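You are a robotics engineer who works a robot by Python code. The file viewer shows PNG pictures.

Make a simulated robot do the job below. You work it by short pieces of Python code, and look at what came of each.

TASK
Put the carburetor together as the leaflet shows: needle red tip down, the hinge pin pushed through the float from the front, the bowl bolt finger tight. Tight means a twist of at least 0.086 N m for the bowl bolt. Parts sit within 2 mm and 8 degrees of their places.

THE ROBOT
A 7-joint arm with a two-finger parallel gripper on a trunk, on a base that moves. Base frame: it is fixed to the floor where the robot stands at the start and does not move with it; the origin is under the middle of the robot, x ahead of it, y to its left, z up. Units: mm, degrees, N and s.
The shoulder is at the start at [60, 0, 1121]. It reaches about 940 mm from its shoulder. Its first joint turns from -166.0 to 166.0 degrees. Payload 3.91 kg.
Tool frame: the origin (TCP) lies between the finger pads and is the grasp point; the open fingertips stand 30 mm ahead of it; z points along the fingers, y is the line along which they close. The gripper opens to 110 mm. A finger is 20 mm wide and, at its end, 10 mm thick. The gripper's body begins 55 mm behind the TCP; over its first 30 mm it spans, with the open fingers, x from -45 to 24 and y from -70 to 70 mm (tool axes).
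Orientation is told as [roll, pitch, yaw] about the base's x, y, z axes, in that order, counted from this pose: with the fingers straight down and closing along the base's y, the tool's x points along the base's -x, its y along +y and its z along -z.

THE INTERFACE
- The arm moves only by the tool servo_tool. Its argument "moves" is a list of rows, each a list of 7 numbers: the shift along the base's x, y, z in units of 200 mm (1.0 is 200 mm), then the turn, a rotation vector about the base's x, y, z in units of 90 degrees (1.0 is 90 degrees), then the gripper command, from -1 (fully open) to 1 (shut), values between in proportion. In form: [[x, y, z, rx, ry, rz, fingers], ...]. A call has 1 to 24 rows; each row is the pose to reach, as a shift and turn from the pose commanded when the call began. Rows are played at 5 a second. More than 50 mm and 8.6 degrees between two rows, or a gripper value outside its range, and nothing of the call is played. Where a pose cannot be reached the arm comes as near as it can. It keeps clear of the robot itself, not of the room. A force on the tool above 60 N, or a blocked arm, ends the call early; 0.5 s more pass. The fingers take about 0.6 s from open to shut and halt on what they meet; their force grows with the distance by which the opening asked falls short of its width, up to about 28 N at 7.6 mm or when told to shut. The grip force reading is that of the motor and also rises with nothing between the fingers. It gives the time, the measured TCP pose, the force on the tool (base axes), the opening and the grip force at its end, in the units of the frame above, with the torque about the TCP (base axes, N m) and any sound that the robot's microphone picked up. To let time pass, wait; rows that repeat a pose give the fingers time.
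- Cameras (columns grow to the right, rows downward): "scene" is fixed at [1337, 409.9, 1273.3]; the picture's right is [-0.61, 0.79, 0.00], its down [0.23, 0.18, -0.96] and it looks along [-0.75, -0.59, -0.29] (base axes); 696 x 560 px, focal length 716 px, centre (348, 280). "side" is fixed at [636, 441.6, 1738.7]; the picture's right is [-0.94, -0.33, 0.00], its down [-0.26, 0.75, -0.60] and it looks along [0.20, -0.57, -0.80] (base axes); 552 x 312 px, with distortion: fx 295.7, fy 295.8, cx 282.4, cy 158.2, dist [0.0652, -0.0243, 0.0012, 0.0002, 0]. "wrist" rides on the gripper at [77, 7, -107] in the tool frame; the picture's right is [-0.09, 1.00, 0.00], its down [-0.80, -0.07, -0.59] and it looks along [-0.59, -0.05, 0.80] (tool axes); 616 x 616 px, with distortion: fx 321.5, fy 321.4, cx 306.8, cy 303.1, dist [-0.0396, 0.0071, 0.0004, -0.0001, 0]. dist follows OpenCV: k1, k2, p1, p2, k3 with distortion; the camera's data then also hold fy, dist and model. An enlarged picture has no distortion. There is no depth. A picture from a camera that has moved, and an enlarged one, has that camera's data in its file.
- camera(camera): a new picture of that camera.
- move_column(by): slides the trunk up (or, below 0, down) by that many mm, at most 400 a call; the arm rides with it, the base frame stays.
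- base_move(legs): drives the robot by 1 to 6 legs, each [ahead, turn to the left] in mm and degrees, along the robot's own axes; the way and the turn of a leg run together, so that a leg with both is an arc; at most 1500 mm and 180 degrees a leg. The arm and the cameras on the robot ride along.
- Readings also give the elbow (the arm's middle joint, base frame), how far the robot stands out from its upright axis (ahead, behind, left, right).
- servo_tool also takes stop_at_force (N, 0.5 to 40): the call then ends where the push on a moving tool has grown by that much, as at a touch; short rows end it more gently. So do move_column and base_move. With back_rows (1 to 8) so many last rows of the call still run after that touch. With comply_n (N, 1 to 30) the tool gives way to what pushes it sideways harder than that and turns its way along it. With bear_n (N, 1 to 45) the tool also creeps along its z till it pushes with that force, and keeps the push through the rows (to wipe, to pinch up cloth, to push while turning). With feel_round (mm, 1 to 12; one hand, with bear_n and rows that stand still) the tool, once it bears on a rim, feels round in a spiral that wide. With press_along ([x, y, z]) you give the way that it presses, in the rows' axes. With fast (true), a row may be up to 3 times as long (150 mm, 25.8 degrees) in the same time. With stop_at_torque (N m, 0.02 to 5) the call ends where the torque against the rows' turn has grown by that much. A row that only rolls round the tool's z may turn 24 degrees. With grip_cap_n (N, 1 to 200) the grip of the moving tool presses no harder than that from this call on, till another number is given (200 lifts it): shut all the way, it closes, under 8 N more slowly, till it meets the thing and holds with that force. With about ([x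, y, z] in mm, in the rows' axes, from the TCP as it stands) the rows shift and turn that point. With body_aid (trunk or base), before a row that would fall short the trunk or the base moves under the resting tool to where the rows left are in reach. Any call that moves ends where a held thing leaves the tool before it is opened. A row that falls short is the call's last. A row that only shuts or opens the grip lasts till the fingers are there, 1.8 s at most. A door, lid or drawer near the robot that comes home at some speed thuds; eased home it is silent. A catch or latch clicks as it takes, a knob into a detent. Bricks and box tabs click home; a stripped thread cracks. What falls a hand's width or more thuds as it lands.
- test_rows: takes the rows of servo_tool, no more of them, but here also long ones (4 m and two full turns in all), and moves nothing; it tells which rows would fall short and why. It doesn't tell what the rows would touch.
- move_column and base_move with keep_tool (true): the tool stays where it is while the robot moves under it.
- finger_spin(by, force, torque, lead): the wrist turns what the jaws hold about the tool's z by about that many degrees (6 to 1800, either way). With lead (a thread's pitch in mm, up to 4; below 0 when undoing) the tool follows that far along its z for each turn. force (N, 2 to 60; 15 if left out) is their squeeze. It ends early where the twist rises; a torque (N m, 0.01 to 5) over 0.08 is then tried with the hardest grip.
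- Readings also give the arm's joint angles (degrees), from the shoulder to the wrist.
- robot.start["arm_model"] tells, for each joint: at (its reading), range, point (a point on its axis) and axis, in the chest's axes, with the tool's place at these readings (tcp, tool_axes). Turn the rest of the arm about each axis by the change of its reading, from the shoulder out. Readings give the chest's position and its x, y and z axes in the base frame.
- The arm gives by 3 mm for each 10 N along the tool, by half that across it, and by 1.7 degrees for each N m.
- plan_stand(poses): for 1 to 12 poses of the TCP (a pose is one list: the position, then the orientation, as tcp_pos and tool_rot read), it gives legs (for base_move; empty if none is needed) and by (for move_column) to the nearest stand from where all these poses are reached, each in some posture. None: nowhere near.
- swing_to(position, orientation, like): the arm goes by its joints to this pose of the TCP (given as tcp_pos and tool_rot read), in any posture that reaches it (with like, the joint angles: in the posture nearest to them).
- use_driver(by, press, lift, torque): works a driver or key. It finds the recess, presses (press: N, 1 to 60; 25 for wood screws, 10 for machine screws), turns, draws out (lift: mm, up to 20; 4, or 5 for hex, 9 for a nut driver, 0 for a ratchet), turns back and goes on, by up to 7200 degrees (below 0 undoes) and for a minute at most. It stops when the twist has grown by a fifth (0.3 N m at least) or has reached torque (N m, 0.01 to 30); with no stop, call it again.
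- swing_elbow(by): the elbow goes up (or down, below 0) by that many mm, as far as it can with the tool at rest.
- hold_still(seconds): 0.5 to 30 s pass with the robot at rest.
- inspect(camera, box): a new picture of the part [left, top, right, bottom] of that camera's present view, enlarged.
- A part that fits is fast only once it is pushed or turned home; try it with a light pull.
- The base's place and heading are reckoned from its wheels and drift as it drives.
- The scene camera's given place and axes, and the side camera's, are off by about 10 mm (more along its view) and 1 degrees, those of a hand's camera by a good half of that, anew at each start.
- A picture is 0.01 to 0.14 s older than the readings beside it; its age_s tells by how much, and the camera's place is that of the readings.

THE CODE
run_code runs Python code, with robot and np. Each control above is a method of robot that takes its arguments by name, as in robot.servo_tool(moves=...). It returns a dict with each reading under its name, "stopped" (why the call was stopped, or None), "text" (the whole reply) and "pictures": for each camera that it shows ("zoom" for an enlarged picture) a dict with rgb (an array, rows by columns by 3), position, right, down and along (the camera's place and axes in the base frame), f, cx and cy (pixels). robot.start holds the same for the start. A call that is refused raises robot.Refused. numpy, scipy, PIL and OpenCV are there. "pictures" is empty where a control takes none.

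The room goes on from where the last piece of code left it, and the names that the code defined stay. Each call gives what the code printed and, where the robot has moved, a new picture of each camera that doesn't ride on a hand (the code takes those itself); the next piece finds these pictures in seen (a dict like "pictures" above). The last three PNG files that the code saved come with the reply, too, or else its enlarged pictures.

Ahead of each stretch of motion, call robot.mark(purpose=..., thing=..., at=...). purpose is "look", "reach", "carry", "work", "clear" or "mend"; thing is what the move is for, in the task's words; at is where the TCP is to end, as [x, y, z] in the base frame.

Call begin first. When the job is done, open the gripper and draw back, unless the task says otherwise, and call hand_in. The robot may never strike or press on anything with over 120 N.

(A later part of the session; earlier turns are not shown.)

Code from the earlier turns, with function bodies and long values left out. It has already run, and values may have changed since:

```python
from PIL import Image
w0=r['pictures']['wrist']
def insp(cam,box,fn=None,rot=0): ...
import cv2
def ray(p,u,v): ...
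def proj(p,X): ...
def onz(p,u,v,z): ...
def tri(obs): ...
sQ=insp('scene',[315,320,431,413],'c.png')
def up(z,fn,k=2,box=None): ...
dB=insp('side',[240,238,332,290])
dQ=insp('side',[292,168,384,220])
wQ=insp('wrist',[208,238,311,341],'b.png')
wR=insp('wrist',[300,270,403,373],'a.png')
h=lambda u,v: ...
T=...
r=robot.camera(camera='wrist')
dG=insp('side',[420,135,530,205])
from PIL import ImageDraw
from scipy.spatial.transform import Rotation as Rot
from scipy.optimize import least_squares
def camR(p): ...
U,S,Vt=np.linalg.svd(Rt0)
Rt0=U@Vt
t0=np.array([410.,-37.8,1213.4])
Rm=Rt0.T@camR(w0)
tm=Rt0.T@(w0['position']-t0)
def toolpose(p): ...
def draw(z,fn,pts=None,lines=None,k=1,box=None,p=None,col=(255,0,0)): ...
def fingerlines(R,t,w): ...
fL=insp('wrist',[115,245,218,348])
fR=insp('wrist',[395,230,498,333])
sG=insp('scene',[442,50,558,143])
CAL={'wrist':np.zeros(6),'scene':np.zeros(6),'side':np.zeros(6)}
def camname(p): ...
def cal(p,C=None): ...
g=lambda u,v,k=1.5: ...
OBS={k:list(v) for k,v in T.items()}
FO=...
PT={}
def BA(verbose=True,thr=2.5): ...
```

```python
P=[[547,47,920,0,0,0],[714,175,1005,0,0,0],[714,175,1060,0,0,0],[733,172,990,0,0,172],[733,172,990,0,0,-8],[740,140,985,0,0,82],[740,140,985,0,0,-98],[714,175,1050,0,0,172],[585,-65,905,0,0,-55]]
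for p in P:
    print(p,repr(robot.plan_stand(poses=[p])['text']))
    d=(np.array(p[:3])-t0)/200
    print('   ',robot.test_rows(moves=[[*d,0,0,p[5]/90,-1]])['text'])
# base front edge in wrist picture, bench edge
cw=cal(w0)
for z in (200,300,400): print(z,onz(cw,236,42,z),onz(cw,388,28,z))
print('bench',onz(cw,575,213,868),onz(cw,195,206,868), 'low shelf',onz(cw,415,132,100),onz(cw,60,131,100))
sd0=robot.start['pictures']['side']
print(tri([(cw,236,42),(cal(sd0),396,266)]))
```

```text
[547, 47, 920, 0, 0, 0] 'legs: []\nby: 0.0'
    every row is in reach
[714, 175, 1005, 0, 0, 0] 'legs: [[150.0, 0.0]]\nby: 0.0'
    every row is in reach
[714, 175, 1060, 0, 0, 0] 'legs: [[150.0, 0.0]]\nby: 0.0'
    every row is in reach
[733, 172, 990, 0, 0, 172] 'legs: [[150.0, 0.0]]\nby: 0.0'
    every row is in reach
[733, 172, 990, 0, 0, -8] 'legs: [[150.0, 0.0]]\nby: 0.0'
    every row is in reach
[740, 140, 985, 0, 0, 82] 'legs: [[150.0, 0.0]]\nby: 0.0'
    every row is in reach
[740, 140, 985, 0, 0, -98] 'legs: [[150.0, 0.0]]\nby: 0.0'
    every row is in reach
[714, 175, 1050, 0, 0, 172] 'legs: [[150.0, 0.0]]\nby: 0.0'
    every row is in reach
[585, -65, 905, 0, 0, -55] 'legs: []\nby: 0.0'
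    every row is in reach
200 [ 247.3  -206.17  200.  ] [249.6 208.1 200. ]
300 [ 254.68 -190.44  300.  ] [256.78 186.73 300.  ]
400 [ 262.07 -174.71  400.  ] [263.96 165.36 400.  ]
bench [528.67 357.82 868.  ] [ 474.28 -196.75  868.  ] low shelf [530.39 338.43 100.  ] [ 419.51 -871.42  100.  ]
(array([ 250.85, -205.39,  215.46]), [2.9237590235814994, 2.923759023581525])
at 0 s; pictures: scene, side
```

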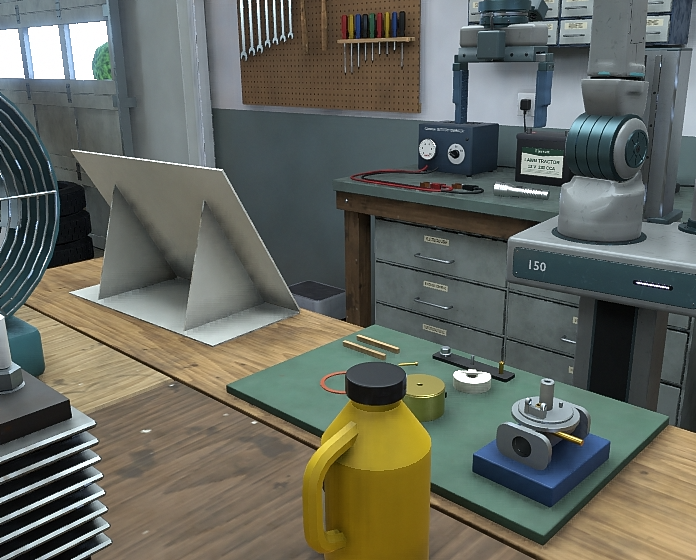

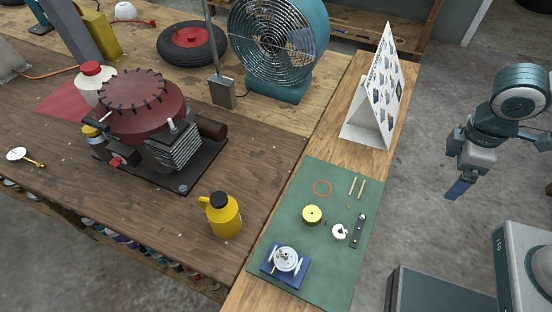

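```python
robot.mark(purpose='reach',thing='brass jet tube',at=[510,-38,1213])
r=robot.base_move(legs=[[100,0]]);print(r['text'])
w1=robot.camera(camera='wrist')['pictures']['wrist'];R1,t1=toolpose(w1);print(t1,Rot.from_matrix(R1@np.diag([-1,1,-1])).as_euler('xyz',degrees=True))
SZ={'wrist':(616,616),'scene':(696,560),'side':(552,312)}
def zoomat(cam,X,k=6):
    p=robot.camera(camera=cam)['pictures'][cam];u,v=proj(cal(p),X);W,H=SZ[cam];w,hh=np.ceil(W/k),np.ceil(H/k)
    l=int(round(min(max(u-w/2,0),W-w)));t=int(round(min(max(v-hh/2,0),H-hh)))
    return insp(cam,[l,t,int(l+w),int(t+hh)])
w1a=zoomat('wrist',[560,-15,885]);draw(w1a,'a.png',pts=list(PT.values()),p=cal(w1a),k=1.5)
w1b=zoomat('wrist',[590,-130,885]);draw(w1b,'b.png',pts=list(PT.values()),p=cal(w1b),k=1.5)
sG1=zoomat('scene',t1);draw(sG1,'c.png',lines=fingerlines(R1,t1,110),p=cal(sG1),k=1.5)
```

```text
clock: 1.4
tcp_pos: [507.3, -37.6, 1213.4]
tool_rot: [0.0, 0.0, 0.0]
contact_force: [0.5, -0.1, -0.6]
torque: [-0.01, 0.01, 0.02]
grip_width: 110.0
finger_force: 0.0
joint angles: [14.7, -4.2, 8.1, 114.2, 0.6, 69.9, -6.8]
elbow: [166.3, 2.4, 1503.3]
trunk travel left (down, up): [-566.0, 44.0]
robot x, y, heading: [94.9, -0.8, 0.0]
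stands out: [456.0, 250.0, 258.0, 258.0]
chest position: [98.3, 0.0, 1121.1]
chest axes: [[1.0, -0.0001, -0.0006], [0.0001, 1.0, -0.0001], [0.0006, 0.0001, 1.0]]
[ 508.06  -37.36 1212.96] [-0.1  -0.05 -0.09]
at 1 s; pictures: scene, side, a.png, b.png, c.png
```

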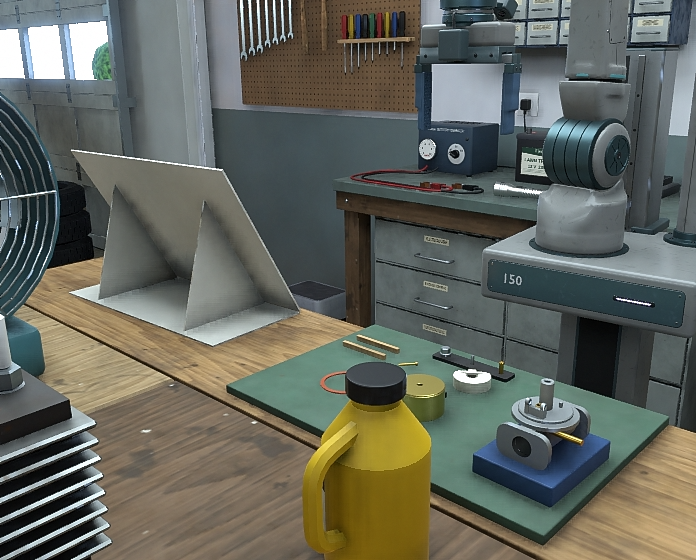

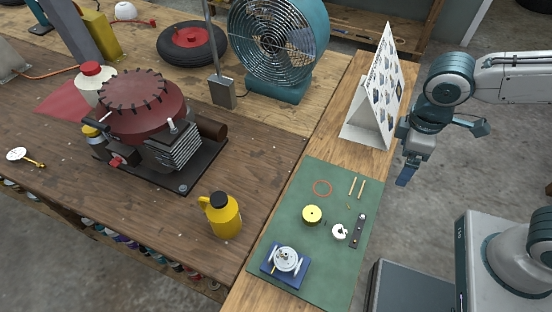

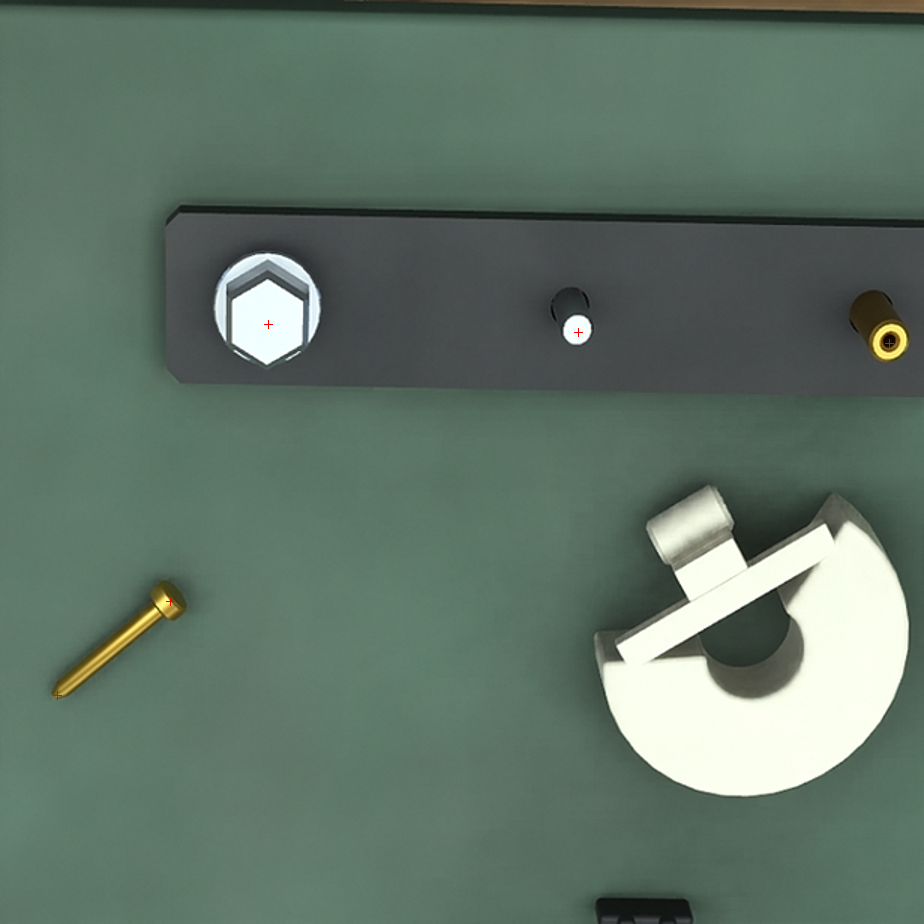

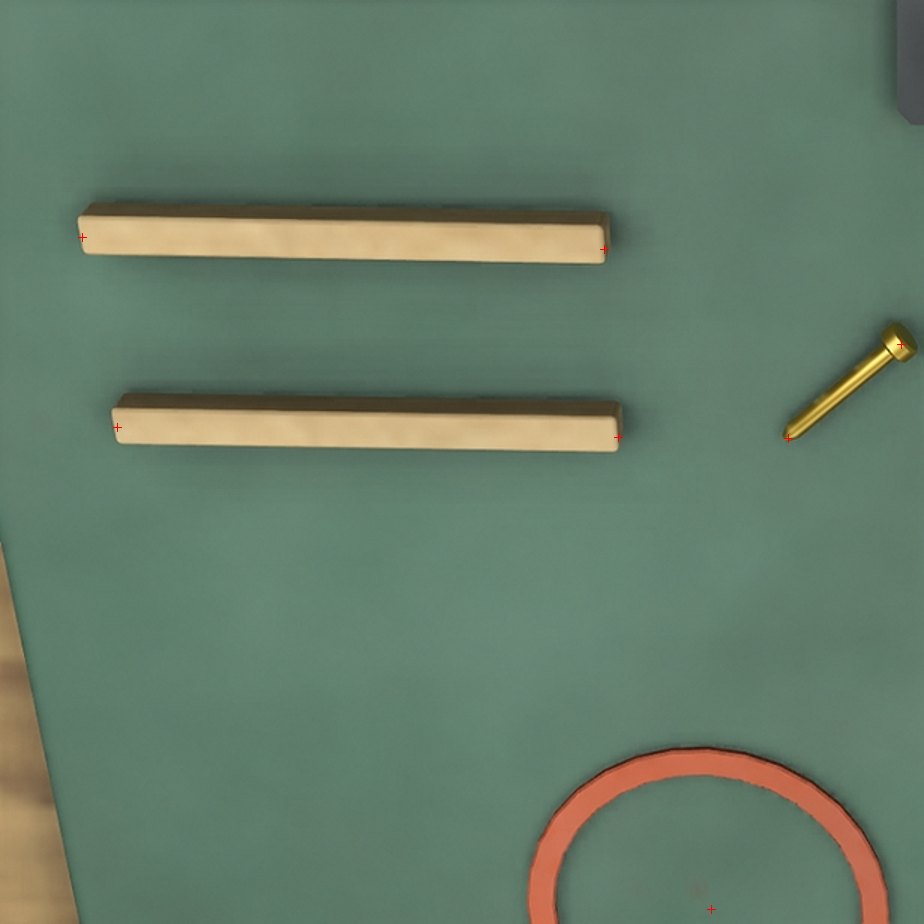

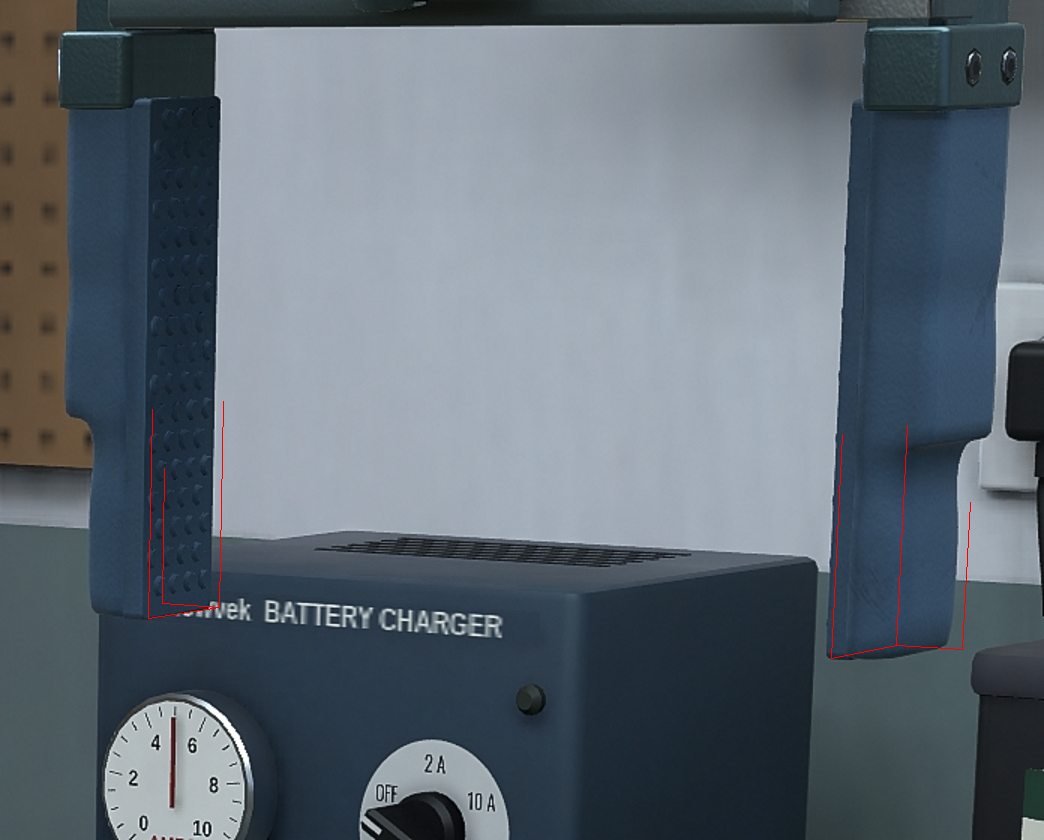

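```python
for k,uv in {'bolt':(267,321.5),'needle':(577,330),'jet':(889,341),'pintip':(56,696),'pinhead':(168,600)}.items(): OBS[k].append((w1a,*g(*uv)))
for k,uv in {'st1':(604,244),'st2':(617,434),'st3':(81,235),'st4':(115,426)}.items(): OBS[k].append((w1b,*g(*uv),1.5))
FLIP=np.diag([-1.,1,-1])
def Ryaw(y): return Rot.from_euler('z',y,degrees=True).as_matrix()@FLIP
CMD={'p':np.array([508.,-37.6,1213.3]),'yaw':0.,'w':110.}
LOG=[]
def gw(w): return float(np.clip(1-2*w/110,-1,1))
def short(r):
    print({k:r.get(k) for k in('clock','stopped','tcp_pos','tool_rot','contact_force','torque','grip_width','finger_force','joint angles')},'cmd',CMD)
    ex=[l for l in r['text'].split('\n') if l.split(':')[0] not in('clock','tcp_pos','tool_rot','contact_force','torque','grip_width','finger_force','joint angles','elbow','trunk travel left (down, up)','robot x, y, heading','stands out','chest position','chest axes')]
    if ex: print(ex)
def pathrows(pts,yaw=None,w=None,v=40,n=None,wr=(0,1),yr=(0,1),dy=8.2,rad=30):
    P=[CMD['p']]+[np.array(p,float) for p in pts]
    Q=[P[0]]
    for i in range(1,len(P)-1):
        a,b,c=P[i-1],P[i],P[i+1];la,lc=np.linalg.norm(a-b),np.linalg.norm(c-b)
        A=b+(a-b)/la*min(rad,la*.5);C=b+(c-b)/lc*min(rad,lc*.5)
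        Q+=[(1-s)**2*A+2*s*(1-s)*b+s*s*C for s in np.linspace(0,1,12)]
    Q=np.array(Q+[P[-1]]);S=np.r_[0,np.cumsum(np.linalg.norm(np.diff(Q,axis=0),axis=1))]
    yaw=CMD['yaw'] if yaw is None else yaw;w=CMD['w'] if w is None else w
    def prof(t,a=.25):
        t=np.clip(t,0,1);vm=1/(1-a)
        return np.where(t<a,vm*t*t/(2*a),np.where(t>1-a,1-vm*(1-t)**2/(2*a),vm*(t-a/2)))
    N=n or 2
    while True:
        t=np.arange(N+1)/N;s=prof(t)*S[-1]
        X=np.stack([np.interp(s,S,Q[:,i]) for i in range(3)],1)
        Y=(yaw-CMD['yaw'])*prof((t-yr[0])/(yr[1]-yr[0]),.12)
        if np.diff(s).max()<=v and np.abs(np.diff(Y)).max()<=dy: break
        N+=1
    Wd=CMD['w']+(w-CMD['w'])*np.clip((t-wr[0])/(wr[1]-wr[0]),0,1)
    return X[1:],CMD['yaw']+Y[1:],Wd[1:]
def play(X,Y,Wd,quiet=False,**kw):
    for i in range(0,len(X),24):
        rows=[[*map(float,(x-CMD['p'])/200),0.,0.,float((y-CMD['yaw'])/90),gw(w)] for x,y,w in zip(X[i:i+24],Y[i:i+24],Wd[i:i+24])]
        r=robot.servo_tool(moves=rows,**kw);j=min(i+24,len(X))-1
        if r['stopped']:
            yy=r['tool_rot'][2];yy+=360*np.round((Y[j]-yy)/360)
            CMD.update(p=np.array(r['tcp_pos'],float),yaw=yy,w=float(Wd[j]));break
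        CMD.update(p=np.array(X[j],float),yaw=float(Y[j]),w=float(Wd[j]))
    LOG.append((dict(CMD),{k:v for k,v in r.items() if k!='pictures'}))
    if not quiet: short(r)
    return r
def go(pts,yaw=None,w=None,v=40,n=None,wr=(0,1),yr=(0,1),dy=8.2,rad=30,**kw):
    if np.ndim(pts[0])==0: pts=[pts]
    return play(*pathrows(pts,yaw,w,v,n,wr,yr,dy,rad),**kw)
def grip(w,**kw): return play([CMD['p']],[CMD['yaw']],[w],**kw)
def tcp_for(X,tool,yaw): return np.array(X,float)-Ryaw(yaw)@np.array(tool,float)
def wpose():
    w=robot.camera(camera='wrist')['pictures']['wrist'];R,t=toolpose(w);print('cam-derived',t,Rot.from_matrix(R@FLIP).as_euler('xyz',degrees=True));return w
G=tcp_for(PT['jet'],[5,0,23],-8);print(G)
robot.mark(purpose='reach',thing='brass jet tube',at=G.tolist())
r=go([G+[0,0,110],G+[0,0,30]],yaw=-8,w=22)
w2=wpose();Image.fromarray(w2['rgb']).save('a.png')
w2a=zoomat('wrist',PT['jet']);draw(w2a,'b.png',pts=list(PT.values()),lines=fingerlines(*toolpose(w2),r['grip_width']),p=cal(w2a),k=1.5)
s2=zoomat('scene',PT['jet']+[0,0,15]);draw(s2,'c.png',lines=fingerlines(*toolpose(w2),r['grip_width']),p=cal(s2),k=1.5)
```

```text
[549.34  46.47 919.3 ]
{'clock': 3.9, 'stopped': None, 'tcp_pos': [548.6, 46.3, 949.2], 'tool_rot': [0.0, 0.1, -7.9], 'contact_force': [-0.4, 0.2, 0.4], 'torque': [0.02, 0.0, 0.0], 'grip_width': 22.5, 'finger_force': 0.0, 'joint angles': [1.4, 25.9, 9.5, 127.0, -8.8, 27.8, 22.8]} cmd {'p': array([549.34,  46.47, 949.3 ]), 'yaw': -8.0, 'w': 22.0}
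["joints allow a turn about the tool's z of: [220.0, -250.0]"]
cam-derived [547.67  46.69 949.62] [ 0.    0.12 -7.9 ]
at 4 s; pictures: scene, side, a.png, b.png, c.png
```

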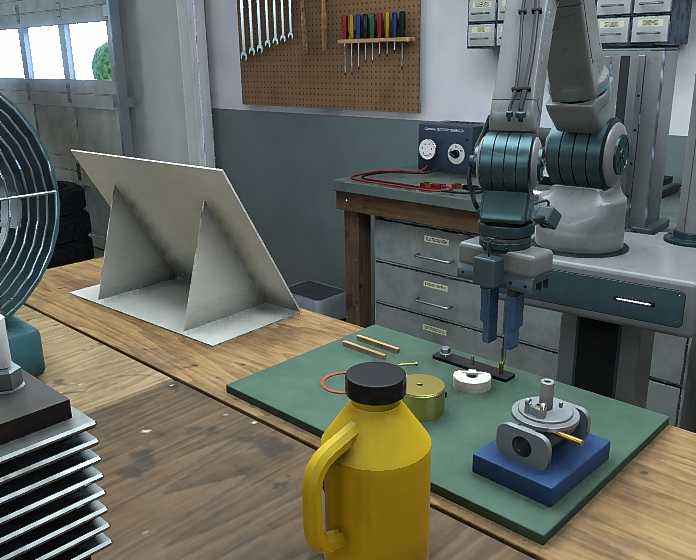

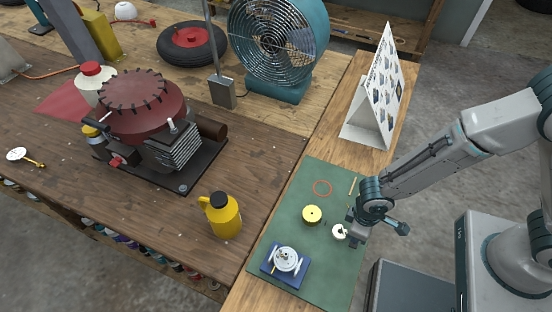

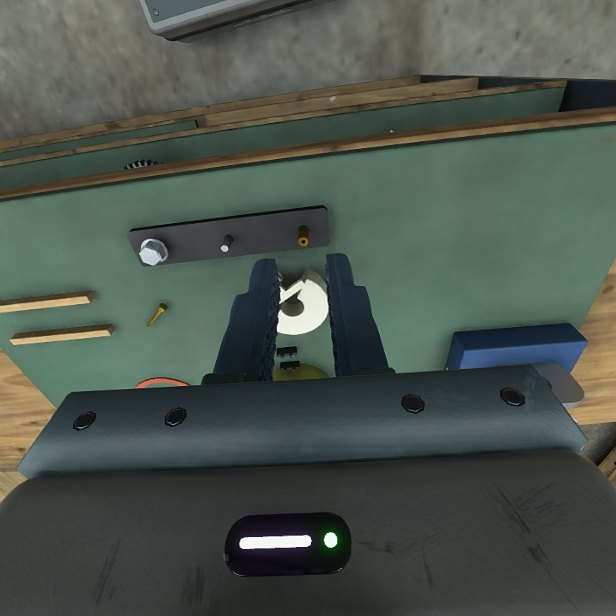

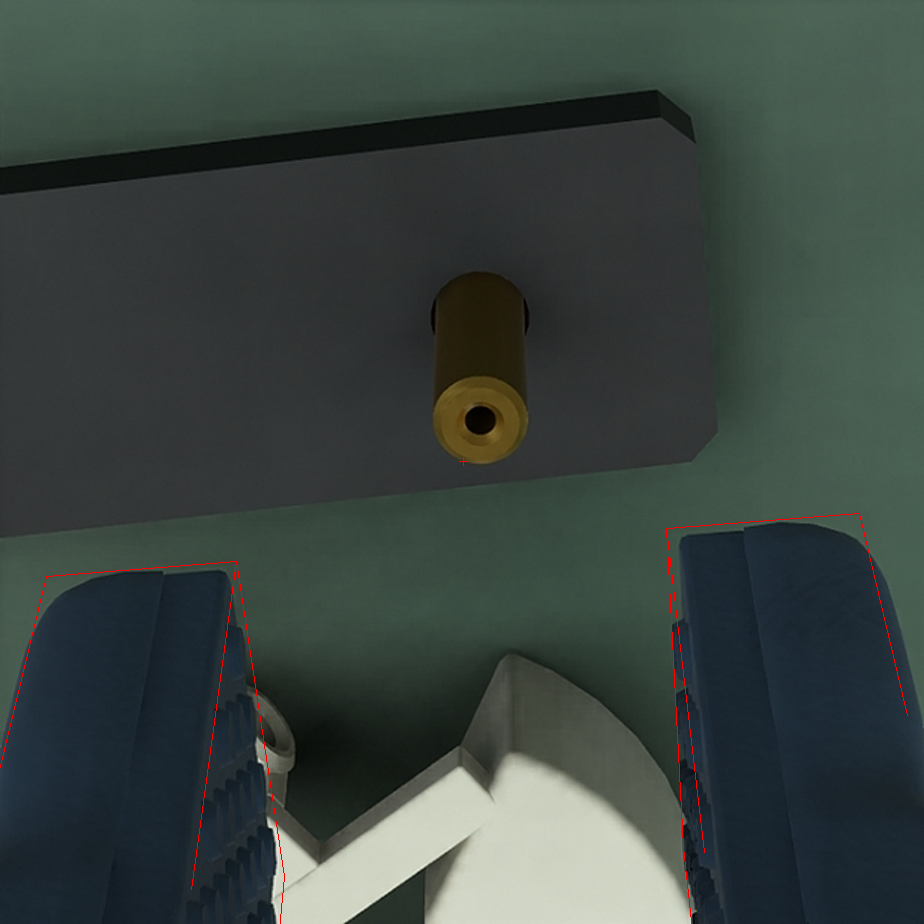

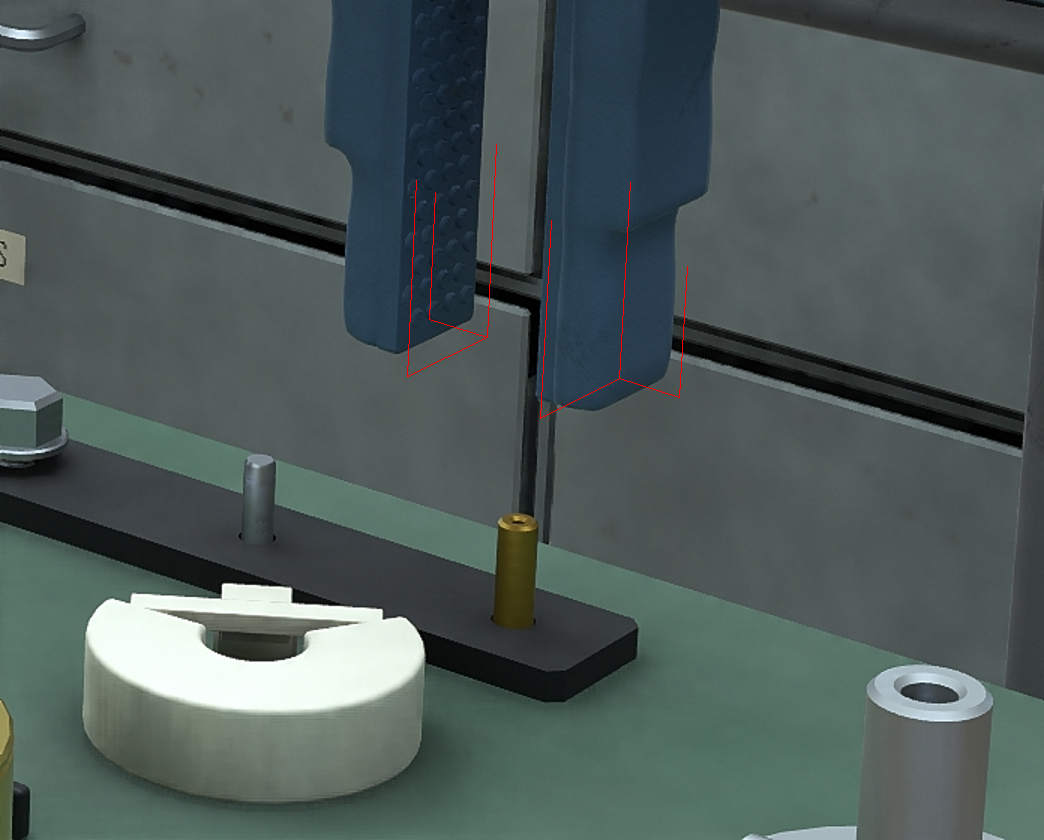

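```python
w2b=zoomat('wrist',[538,-20,893]);draw(w2b,'a.png',k=1.5)
w2c=zoomat('wrist',[575,-85,880]);draw(w2c,'b.png',k=1.5)
w2d=insp('wrist',[445,290,595,440]);draw(w2d,'c.png',k=1.5)
```

```text
at 4 s; pictures: a.png, b.png, c.png
```

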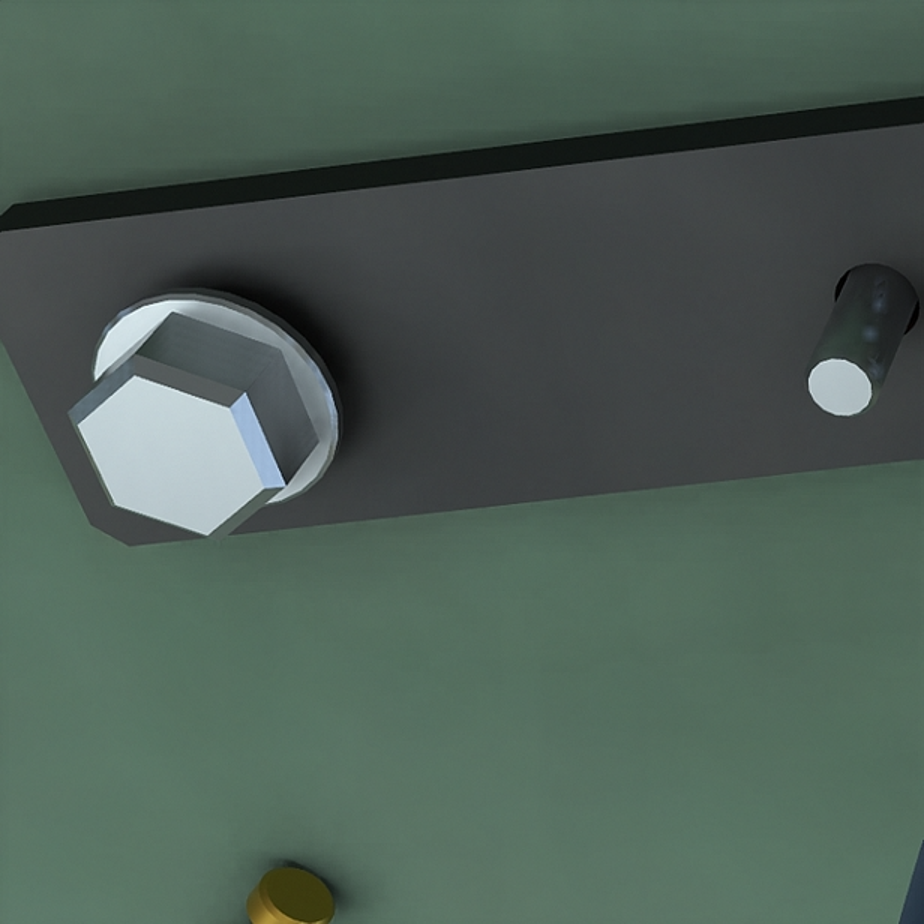

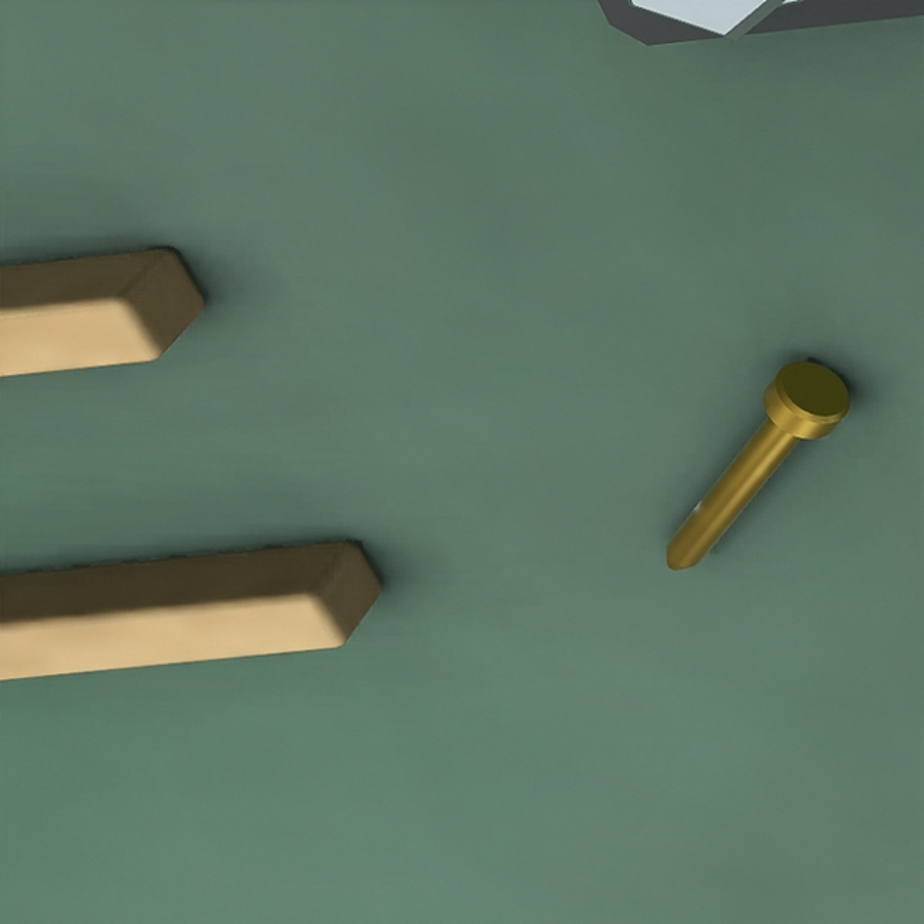

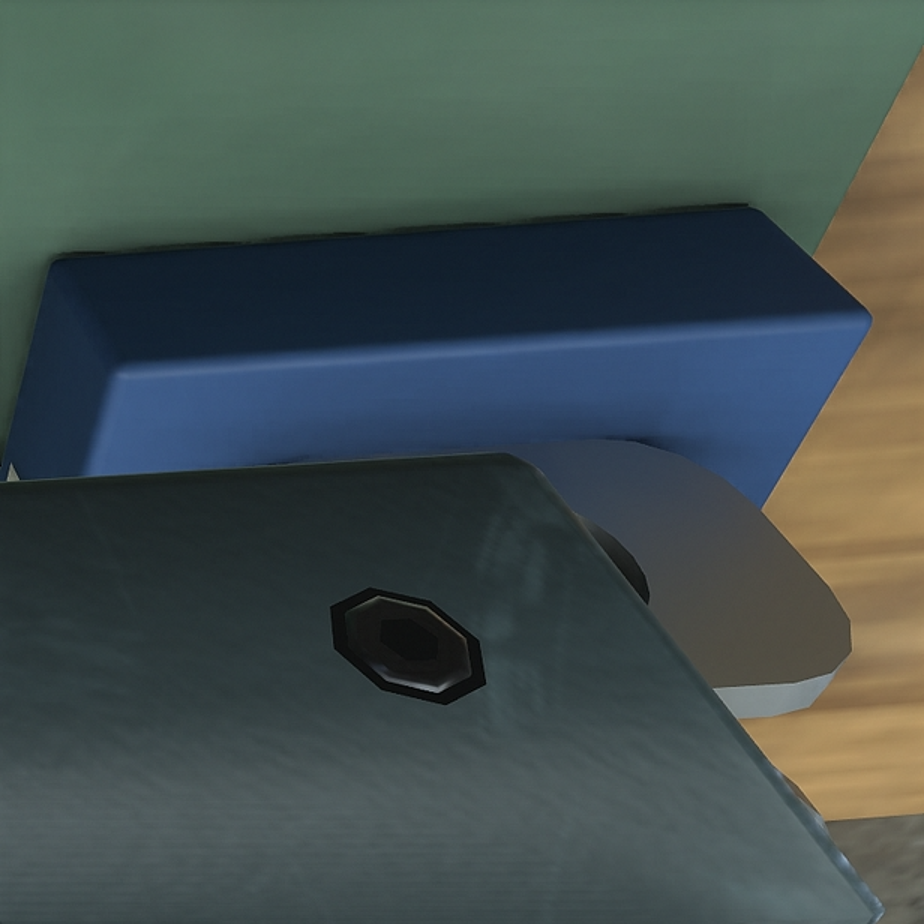

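```python
POSE={}
def pk(p): return tuple(np.round(np.r_[p['position'],p['right']],4))
def addpose(w,r=None,sig=(.45,.45,.45,.06,.06,.06)):
    R,t=toolpose(w)
    if r is not None:
        R2=Rot.from_euler('xyz',r['tool_rot'],degrees=True).as_matrix()@FLIP
        R=Rot.from_matrix(np.array([R,R2])).mean().as_matrix();t=(t+np.array(r['tcp_pos']))/2
    POSE[pk(w)]={'R':R,'t':t,'sig':np.array(sig),'d':np.zeros(6)};return pk(w)
def tp(k,D=None):
    P=POSE[k];d=P['d'] if D is None or k not in D else D[k]
    return cv2.Rodrigues(np.radians(d[3:]))[0]@P['R'],P['t']+d[:3]
def cal(p,C=None,D=None):
    C=C or CAL
    if '_k' not in p: p['_R']=camR(p);p['_n']=camname(p);p['_k']=pk(p)
    R=p['_R'];o=np.array(p['position'])
    if p['_n']=='wrist' and p['_k'] in POSE:
        Rt,tt=tp(p['_k'],D);R=Rt@Rm;o=tt+Rt@tm
    c=C[p['_n']];R2=R@cv2.Rodrigues(np.radians(c[3:]))[0]
    q={k:v for k,v in p.items() if k[0]!='_'};q['position']=o+R@c[:3];q['right'],q['down'],q['along']=R2.T
    return q
k0=addpose(w0,robot.start,(2,1.5,.45,.06,.06,.2));k1=addpose(w1,{'tcp_pos':[507.3,-37.6,1213.4],'tool_rot':[0,0,0]});k2=addpose(w2,r)
A=9.5
FO=[(fL,*g(627,187),[A,-55.5,30],k0,2),(fL,*g(729,480),[-A,-55.5,30],k0,2),(fR,*g(219,165),[A,55.5,30],k0,2),(fR,*g(173,473),[-A,55.5,30],k0,2),
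(sG,*g(168,668),[-A,-55.5,30],k0,1.5),(sG,*g(226,657),[A,-55.5,30],k0,1.5),(sG,*g(823,701),[-A,55.5,30],k0,1.5),
(sG1,*g(146,620),[-A,-55.5,30],k1,1.5),(sG1,*g(212,608),[A,-55.5,30],k1,1.5),(sG1,*g(827,658),[-A,55.5,30],k1,1.5),
(w2a,*g(231,569),[A,-11.6,30],k2,3),(w2a,*g(680,535),[A,11.6,30],k2,3),
(s2,*g(398,355),[-A,-11.6,30],k2,1.5),(s2,*g(473,320),[A,-11.6,30],k2,1.5),(s2,*g(536,399),[-A,11.6,30],k2,1.5)]
OBS['jet'].append((w2a,*g(480.5,423)));OBS['needle'].append((w2b,*g(840,387)));OBS['bolt'].append((w2b,*g(172.5,456)))
OBS['pintip'].append((w2c,*g(675,565),2));OBS['pinhead'].append((w2c,*g(807,400),1.5))
OBS['st1'].append((w2c,*g(141,328),2));OBS['st2'].append((w2c,*g(328,621),2))
OBS['blk1']=[(w2d,*g(116,370),2),(dB,*h(854,256),1.5)]
OBS['blk2']=[(w2d,*g(872,317),2),(dB,*h(700,611),1.5)]
TO={};TP={}
def BA(verbose=True,thr=2.5,show=None):
    names=[k for k in OBS if len(OBS[k])>1];keys=list(POSE);tn=list(TO)
    def tinit(k):
        if k in TP: return TP[k]
        o=TO[k];R,t=tp(o[0][3]);return R.T@(tri([(cal(a[0]),a[1],a[2]) for a in o if a[3]==o[0][3]])[0]-t)
    x0=np.concatenate([CAL['wrist'],CAL['scene'],CAL['side']]+[POSE[k]['d'] for k in keys]+[tri([(cal(o[0]),o[1],o[2]) for o in OBS[k]])[0] for k in names]+[tinit(k) for k in tn])
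    b=18+6*len(keys);b2=b+3*len(names)
    def res(x,rep=False):
        C={'wrist':x[:6],'scene':x[6:12],'side':x[12:18]};r=[x[:3]/4,x[3:6]/.6,x[6:9]/10,x[9:12]/1,x[12:15]/10,x[15:18]/1];cache={}
        D={k:x[18+6*i:24+6*i] for i,k in enumerate(keys)};r+=[D[k]/POSE[k]['sig'] for k in keys]
        def cc(p):
            if id(p) not in cache: cache[id(p)]=cal(p,C,D)
            return cache[id(p)]
        for i,k in enumerate(names):
            X=x[b+3*i:b+3+3*i]
            for o in OBS[k]:
                e=proj(cc(o[0]),X)-o[1:3];r.append(e/(o[3] if len(o)>3 else 1))
                if rep and np.abs(e).max()>thr: print('  ',k,camname(o[0]),np.array(o[1:3]),e)
        for i,k in enumerate(tn):
            for p,u,v,kk,s in TO[k]:
                R,t=tp(kk,D);e=proj(cc(p),R@x[b2+3*i:b2+3*i+3]+t)-[u,v];r.append(e/s)
                if rep and np.abs(e).max()>thr: print('  tool',k,camname(p),e)
        for p,u,v,X,kk,s in FO:
            R,t=tp(kk,D);e=proj(cc(p),R@X+t)-[u,v];r.append(e/s)
            if rep and np.abs(e).max()>thr: print('  finger',camname(p),X,e)
        return np.concatenate(r)
    s=least_squares(res,x0,loss='soft_l1',f_scale=2,max_nfev=25,x_scale='jac')
    x=s.x;CAL.update({'wrist':x[:6],'scene':x[6:12],'side':x[12:18]})
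    sd=np.sqrt(np.diag(np.linalg.inv(s.jac.T@s.jac)))
    for i,k in enumerate(keys): POSE[k]['d']=x[18+6*i:24+6*i]
    for i,k in enumerate(names): PT[k]=x[b+3*i:b+3+3*i]
    for i,k in enumerate(tn): TP[k]=x[b2+3*i:b2+3+3*i]
    if verbose:
        res(x,True);print(CAL,sd[:6],'rms',np.sqrt(np.mean(s.fun**2)))
        for k in keys[-4:]: print('pose',tp(k)[1],POSE[k]['d'])
        for i,k in enumerate(names):
            if show is None or k in show: print(k,PT[k],sd[b+3*i:b+3+3*i])
        for i,k in enumerate(tn): print('tool',k,TP[k],sd[b2+3*i:b2+3+3*i])
import time;tt=time.time();BA();print(time.time()-tt)
R,t=tp(k2);print('jet in tool',R.T@(PT['jet']-t))
```

```text
finger wrist [-9.5, -55.5, 30] [-0.52 -3.7 ]
  finger wrist [9.5, 11.6, 30] [-4.79  1.17]
{'wrist': array([ 0.05, -5.07,  0.16,  0.12,  0.73, -0.03]), 'scene': array([  2.32,  -2.72, -13.9 ,  -0.37,  -0.02,   0.93]), 'side': array([0.97, 0.09, 7.71, 0.14, 0.21, 0.02])} [0.37 0.38 0.22 0.13 0.12 0.09] rms 0.5234546904556204
pose [ 408.38  -37.45 1212.88] [-1.32  0.1   0.08 -0.   -0.01 -0.04]
pose [ 507.81  -37.46 1212.78] [ 0.13  0.02 -0.4   0.05  0.01  0.  ]
pose [548.06  46.46 949.71] [-0.08 -0.04  0.3  -0.05 -0.01  0.  ]
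jet [543.98  48.05 893.15] [0.5  0.43 0.52]
needle [539.54   3.48 889.91] [0.51 0.44 0.52]
bolt [535.02 -41.12 888.99] [0.52 0.47 0.53]
bowl [685.64  11.27 906.39] [0.66 0.63 0.63]
pintip [593.38 -80.71 873.85] [0.6  0.55 0.59]
pinhead [578.95 -60.69 875.3 ] [0.58 0.52 0.57]
post [714.61 177.26 967.87] [1.16 0.74 0.89]
seat [726.64 175.28 946.22] [1.14 0.75 0.91]
earF [733.24 166.51 950.72] [1.15 0.77 0.92]
earB [735.62 183.22 950.64] [1.18 0.77 0.94]
stop [704.2  188.77 944.1 ] [1.12 0.71 0.87]
ring [ 678.85 -106.28  873.5 ] [0.91 0.74 1.1 ]
st1 [ 558.55 -103.64  880.34] [0.6  0.55 0.6 ]
st2 [ 588.08 -106.57  880.6 ] [0.61 0.56 0.6 ]
st3 [ 550.54 -182.57  879.96] [0.68 0.61 0.65]
st4 [ 580.2  -185.46  880.09] [0.69 0.63 0.65]
blk1 [650.71 140.93 892.92] [0.98 0.68 1.  ]
blk2 [661.65 228.17 893.05] [1.03 0.88 1.02]
2.1731321811676025
jet in tool [ 4.17  1.06 56.57]
at 4 s; pictures: none, as the robot has not moved
```

```python
OFF=np.array([-1.0,0,0.3])
G=tcp_for(PT['jet'],[5,0,23],-8)
robot.mark(purpose='reach',thing='brass jet tube',at=G.tolist())
r=go(G-OFF,w=16,v=15)
w3=wpose();k3=addpose(w3,r)
def fl(k,w): 
    R,t=tp(k);L=[]
    for s in(-1,1):
        y=s*(w/2+.5);y2=s*(w/2+10)
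        L.append(np.array([[A,y,0],[A,y,30],[-A,y,30],[-A,y,0]])@R.T+t)
    return L
w3a=zoomat('wrist',PT['jet']);draw(w3a,'b.png',pts=list(PT.values()),lines=fl(k3,r['grip_width']),p=cal(w3a),k=1.5)
w3b=zoomat('wrist',[538,-15,890],5);draw(w3b,'a.png',pts=list(PT.values()),p=cal(w3b),k=1.5)
s3=zoomat('scene',PT['jet']+[0,0,15]);draw(s3,'c.png',lines=fl(k3,r['grip_width']),p=cal(s3),k=1.5)
```

```text
{'clock': 4.8, 'stopped': None, 'tcp_pos': [550.3, 46.1, 915.6], 'tool_rot': [0.0, 0.1, -8.0], 'contact_force': [-0.3, -0.4, -0.5], 'torque': [0.02, -0.01, -0.02], 'grip_width': 15.5, 'finger_force': 0.0, 'joint angles': [-0.1, 30.8, 7.8, 126.8, -10.1, 23.1, 24.0]} cmd {'p': array([549.93,  47.36, 915.85]), 'yaw': -8.0, 'w': 16.0}
["joints allow a turn about the tool's z of: [220.0, -250.0]"]
cam-derived [549.43  46.27 915.13] [ 0.07  0.18 -8.02]
at 5 s; pictures: scene, side, b.png, a.png, c.png
```

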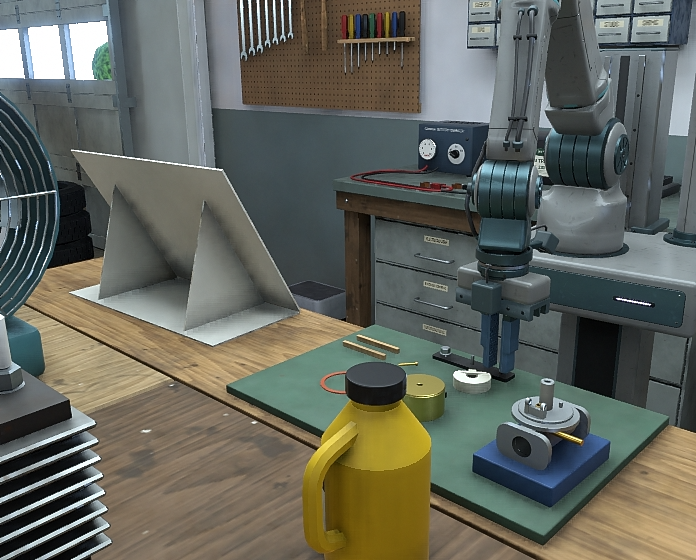

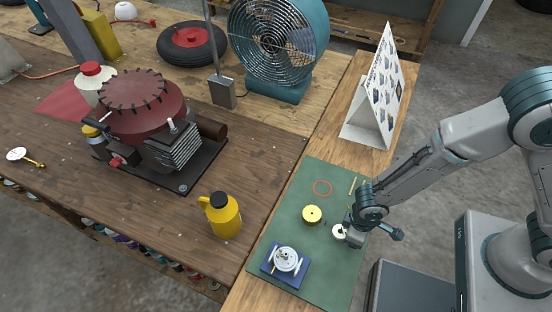

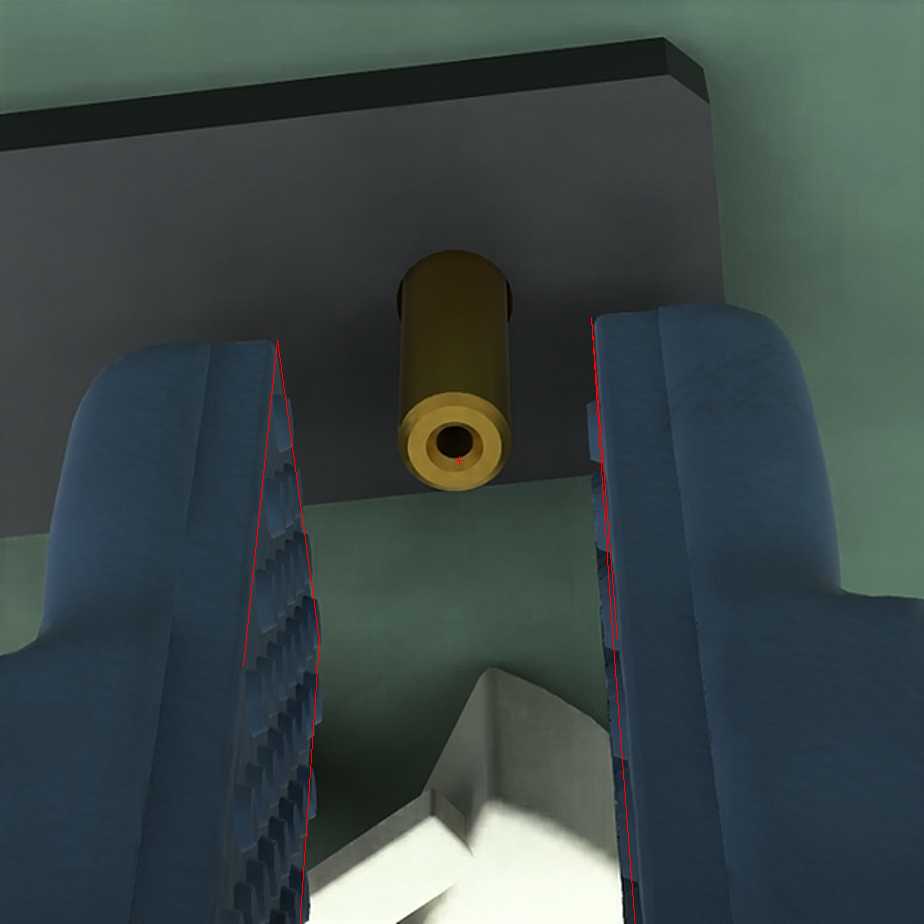

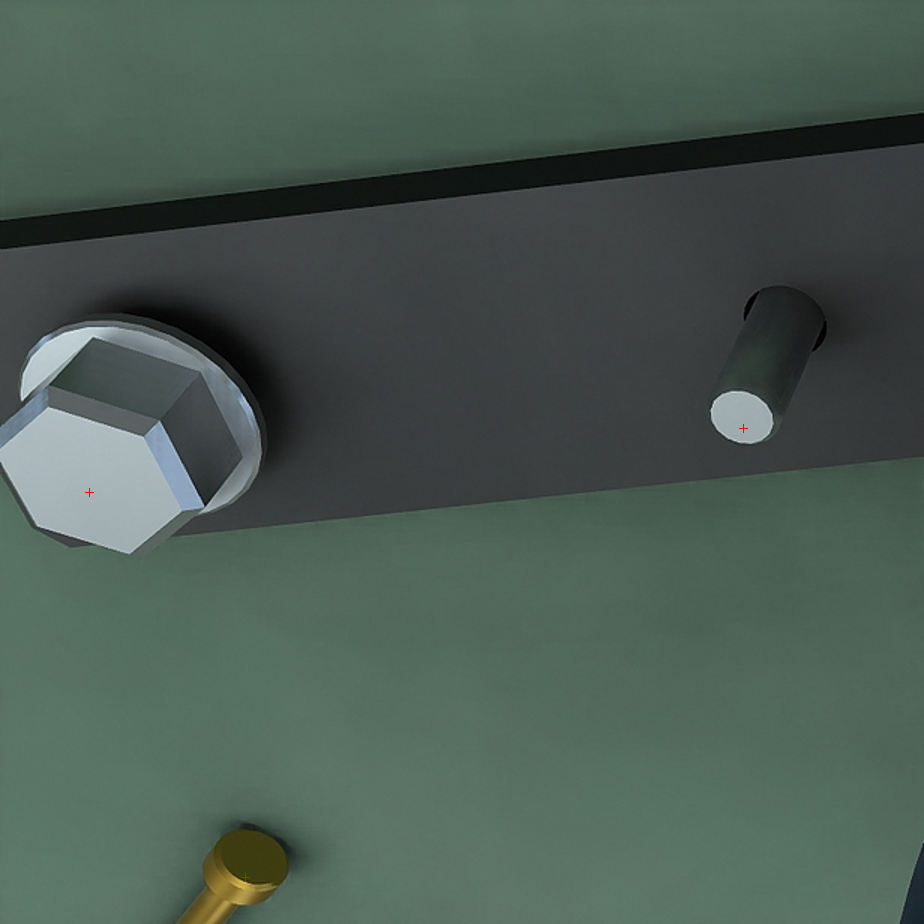

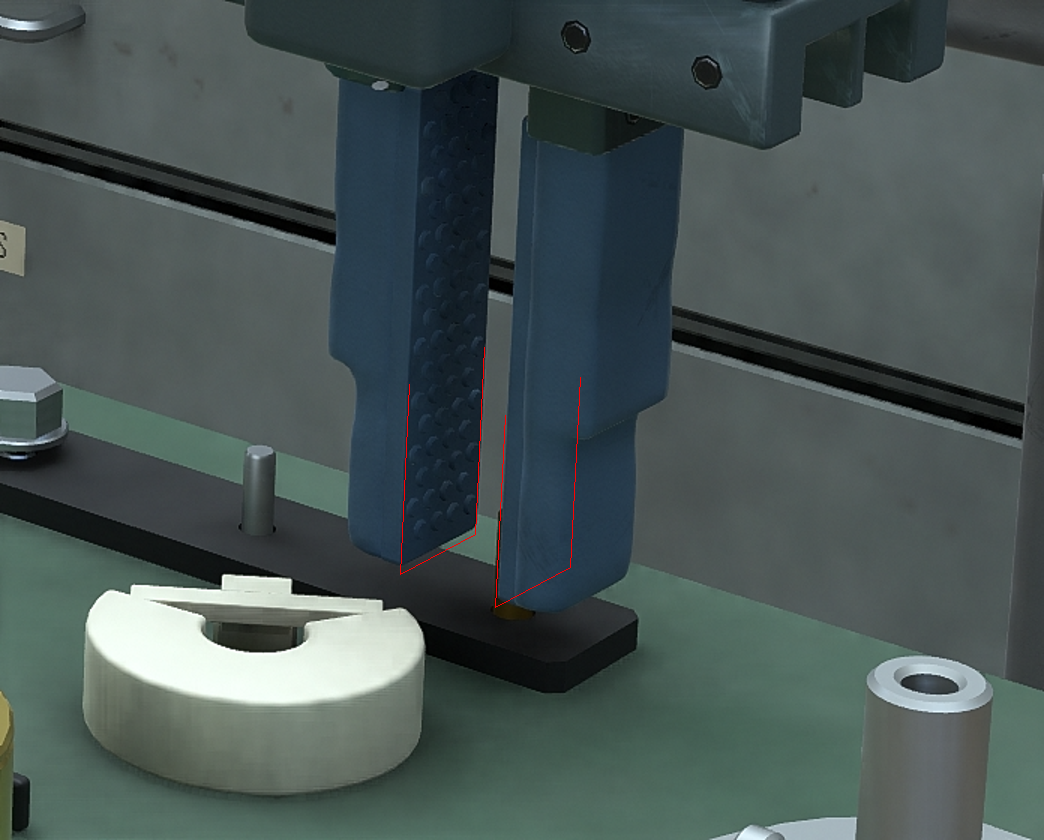

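```python
OBS['jet'].append((w3a,*g(454.5,446)));OBS['needle'].append((w3b,*g(742,417)));OBS['bolt'].append((w3b,*g(89.5,480)));OBS['pinhead'].append((w3b,*g(246,867),1.5))
FO+=[(s3,*g(400,567),[-A,-8.3,30],k3,1.5),(s3,*g(475,529),[A,-8.3,30],k3,1.5),(w3a,*g(276,339),[A,-8.3,30],k3,3),(w3a,*g(594,314),[A,8.3,30],k3,3)]
BA(show=['jet','needle','post','seat'])
R,t=tp(k3);e=R.T@(PT['jet']-t);print('jet in tool',e)
d=R@np.array([e[0]-5.5,e[1],0]);print(d)
p=CMD['p']+d
r=play([p,p,p,p],[-8]*4,[12,0,0,0])
```

```text
finger wrist [-9.5, -55.5, 30] [-0.54 -3.85]
  finger wrist [9.5, 11.6, 30] [-4.96  0.84]
{'wrist': array([ 0.18, -4.89,  0.19,  0.18,  0.69, -0.03]), 'scene': array([  1.43,  -2.5 , -14.91,  -0.37,   0.03,   0.94]), 'side': array([0.8 , 0.43, 7.51, 0.16, 0.23, 0.03])} [0.32 0.33 0.21 0.12 0.11 0.09] rms 0.5182347296753571
pose [ 408.33  -37.36 1212.87] [-1.37  0.19  0.07 -0.   -0.01 -0.06]
pose [ 507.82  -37.47 1212.75] [ 0.14  0.01 -0.43  0.05  0.02 -0.  ]
pose [547.87  46.39 949.32] [-0.26 -0.11 -0.09 -0.05 -0.   -0.01]
pose [550.03  46.26 915.83] [ 0.16  0.07  0.46 -0.   -0.    0.01]
jet [543.83  47.97 892.66] [0.36 0.31 0.4 ]
needle [539.37   3.35 889.42] [0.37 0.33 0.41]
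post [714.6  177.22 967.38] [1.1  0.67 0.83]
seat [726.65 175.22 945.68] [1.07 0.68 0.84]
jet in tool [ 6.32  0.81 23.18]
[-0.7   0.92  0.  ]
{'clock': 5.8, 'stopped': None, 'tcp_pos': [548.9, 48.2, 916.2], 'tool_rot': [0.0, 0.1, -8.0], 'contact_force': [1.1, -1.1, 1.4], 'torque': [-0.02, 0.01, -0.02], 'grip_width': 4.3, 'finger_force': 28.2, 'joint angles': [-0.3, 30.7, 7.7, 126.9, -10.1, 23.1, 24.2]} cmd {'p': array([549.23,  48.28, 915.86]), 'yaw': -8.0, 'w': 0.0}
['mean force: [0.3, -0.26, 0.73]', "joints allow a turn about the tool's z of: [220.0, -250.0]"]
at 6 s; pictures: scene, side
```

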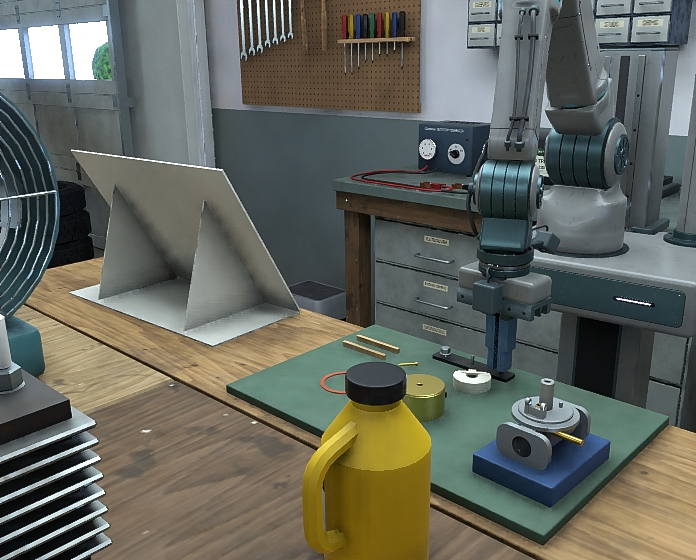

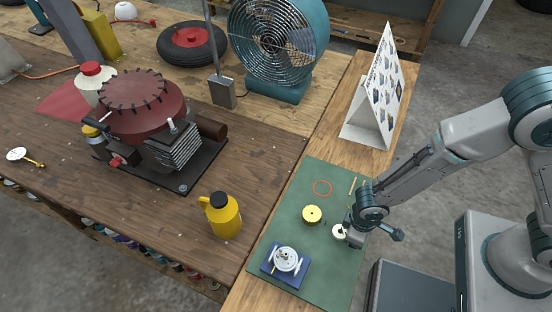

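```python
G=tcp_for(PT['post'],[5.3,0,44],-8)
robot.mark(purpose='carry',thing='brass jet tube',at=(G-[0,0,12]).tolist())
p=CMD['p']
r=go([p+[0,0,60],[640,120,1040],G+[0,0,10]],v=35,rad=35)
w4=wpose();k4=addpose(w4,r)
w4a=zoomat('wrist',PT['post']);draw(w4a,'b.png',pts=list(PT.values()),p=cal(w4a),k=1.5)
w4b=zoomat('wrist',PT['post']+[-10,0,-20],2.5);draw(w4b,'a.png',pts=list(PT.values()),p=cal(w4b),k=1.5)
s4=zoomat('scene',PT['post']+[0,0,5]);draw(s4,'c.png',k=1.5)
```

```text
{'clock': 8.4, 'stopped': None, 'tcp_pos': [719.2, 177.3, 1022.9], 'tool_rot': [0.0, 0.2, -8.0], 'contact_force': [-0.6, -0.1, 0.7], 'torque': [0.01, 0.01, -0.04], 'grip_width': 4.3, 'finger_force': 28.0, 'joint angles': [-9.8, 41.1, 12.0, 82.4, -9.3, 57.6, 31.9]} cmd {'p': array([ 719.85,  176.49, 1021.38]), 'yaw': -8.0, 'w': 0.0}
["joints allow a turn about the tool's z of: [180.0, -230.0]"]
cam-derived [ 718.03  178.19 1022.11] [ 0.06  0.12 -8.07]
at 8 s; pictures: scene, side, b.png, a.png, c.png
```

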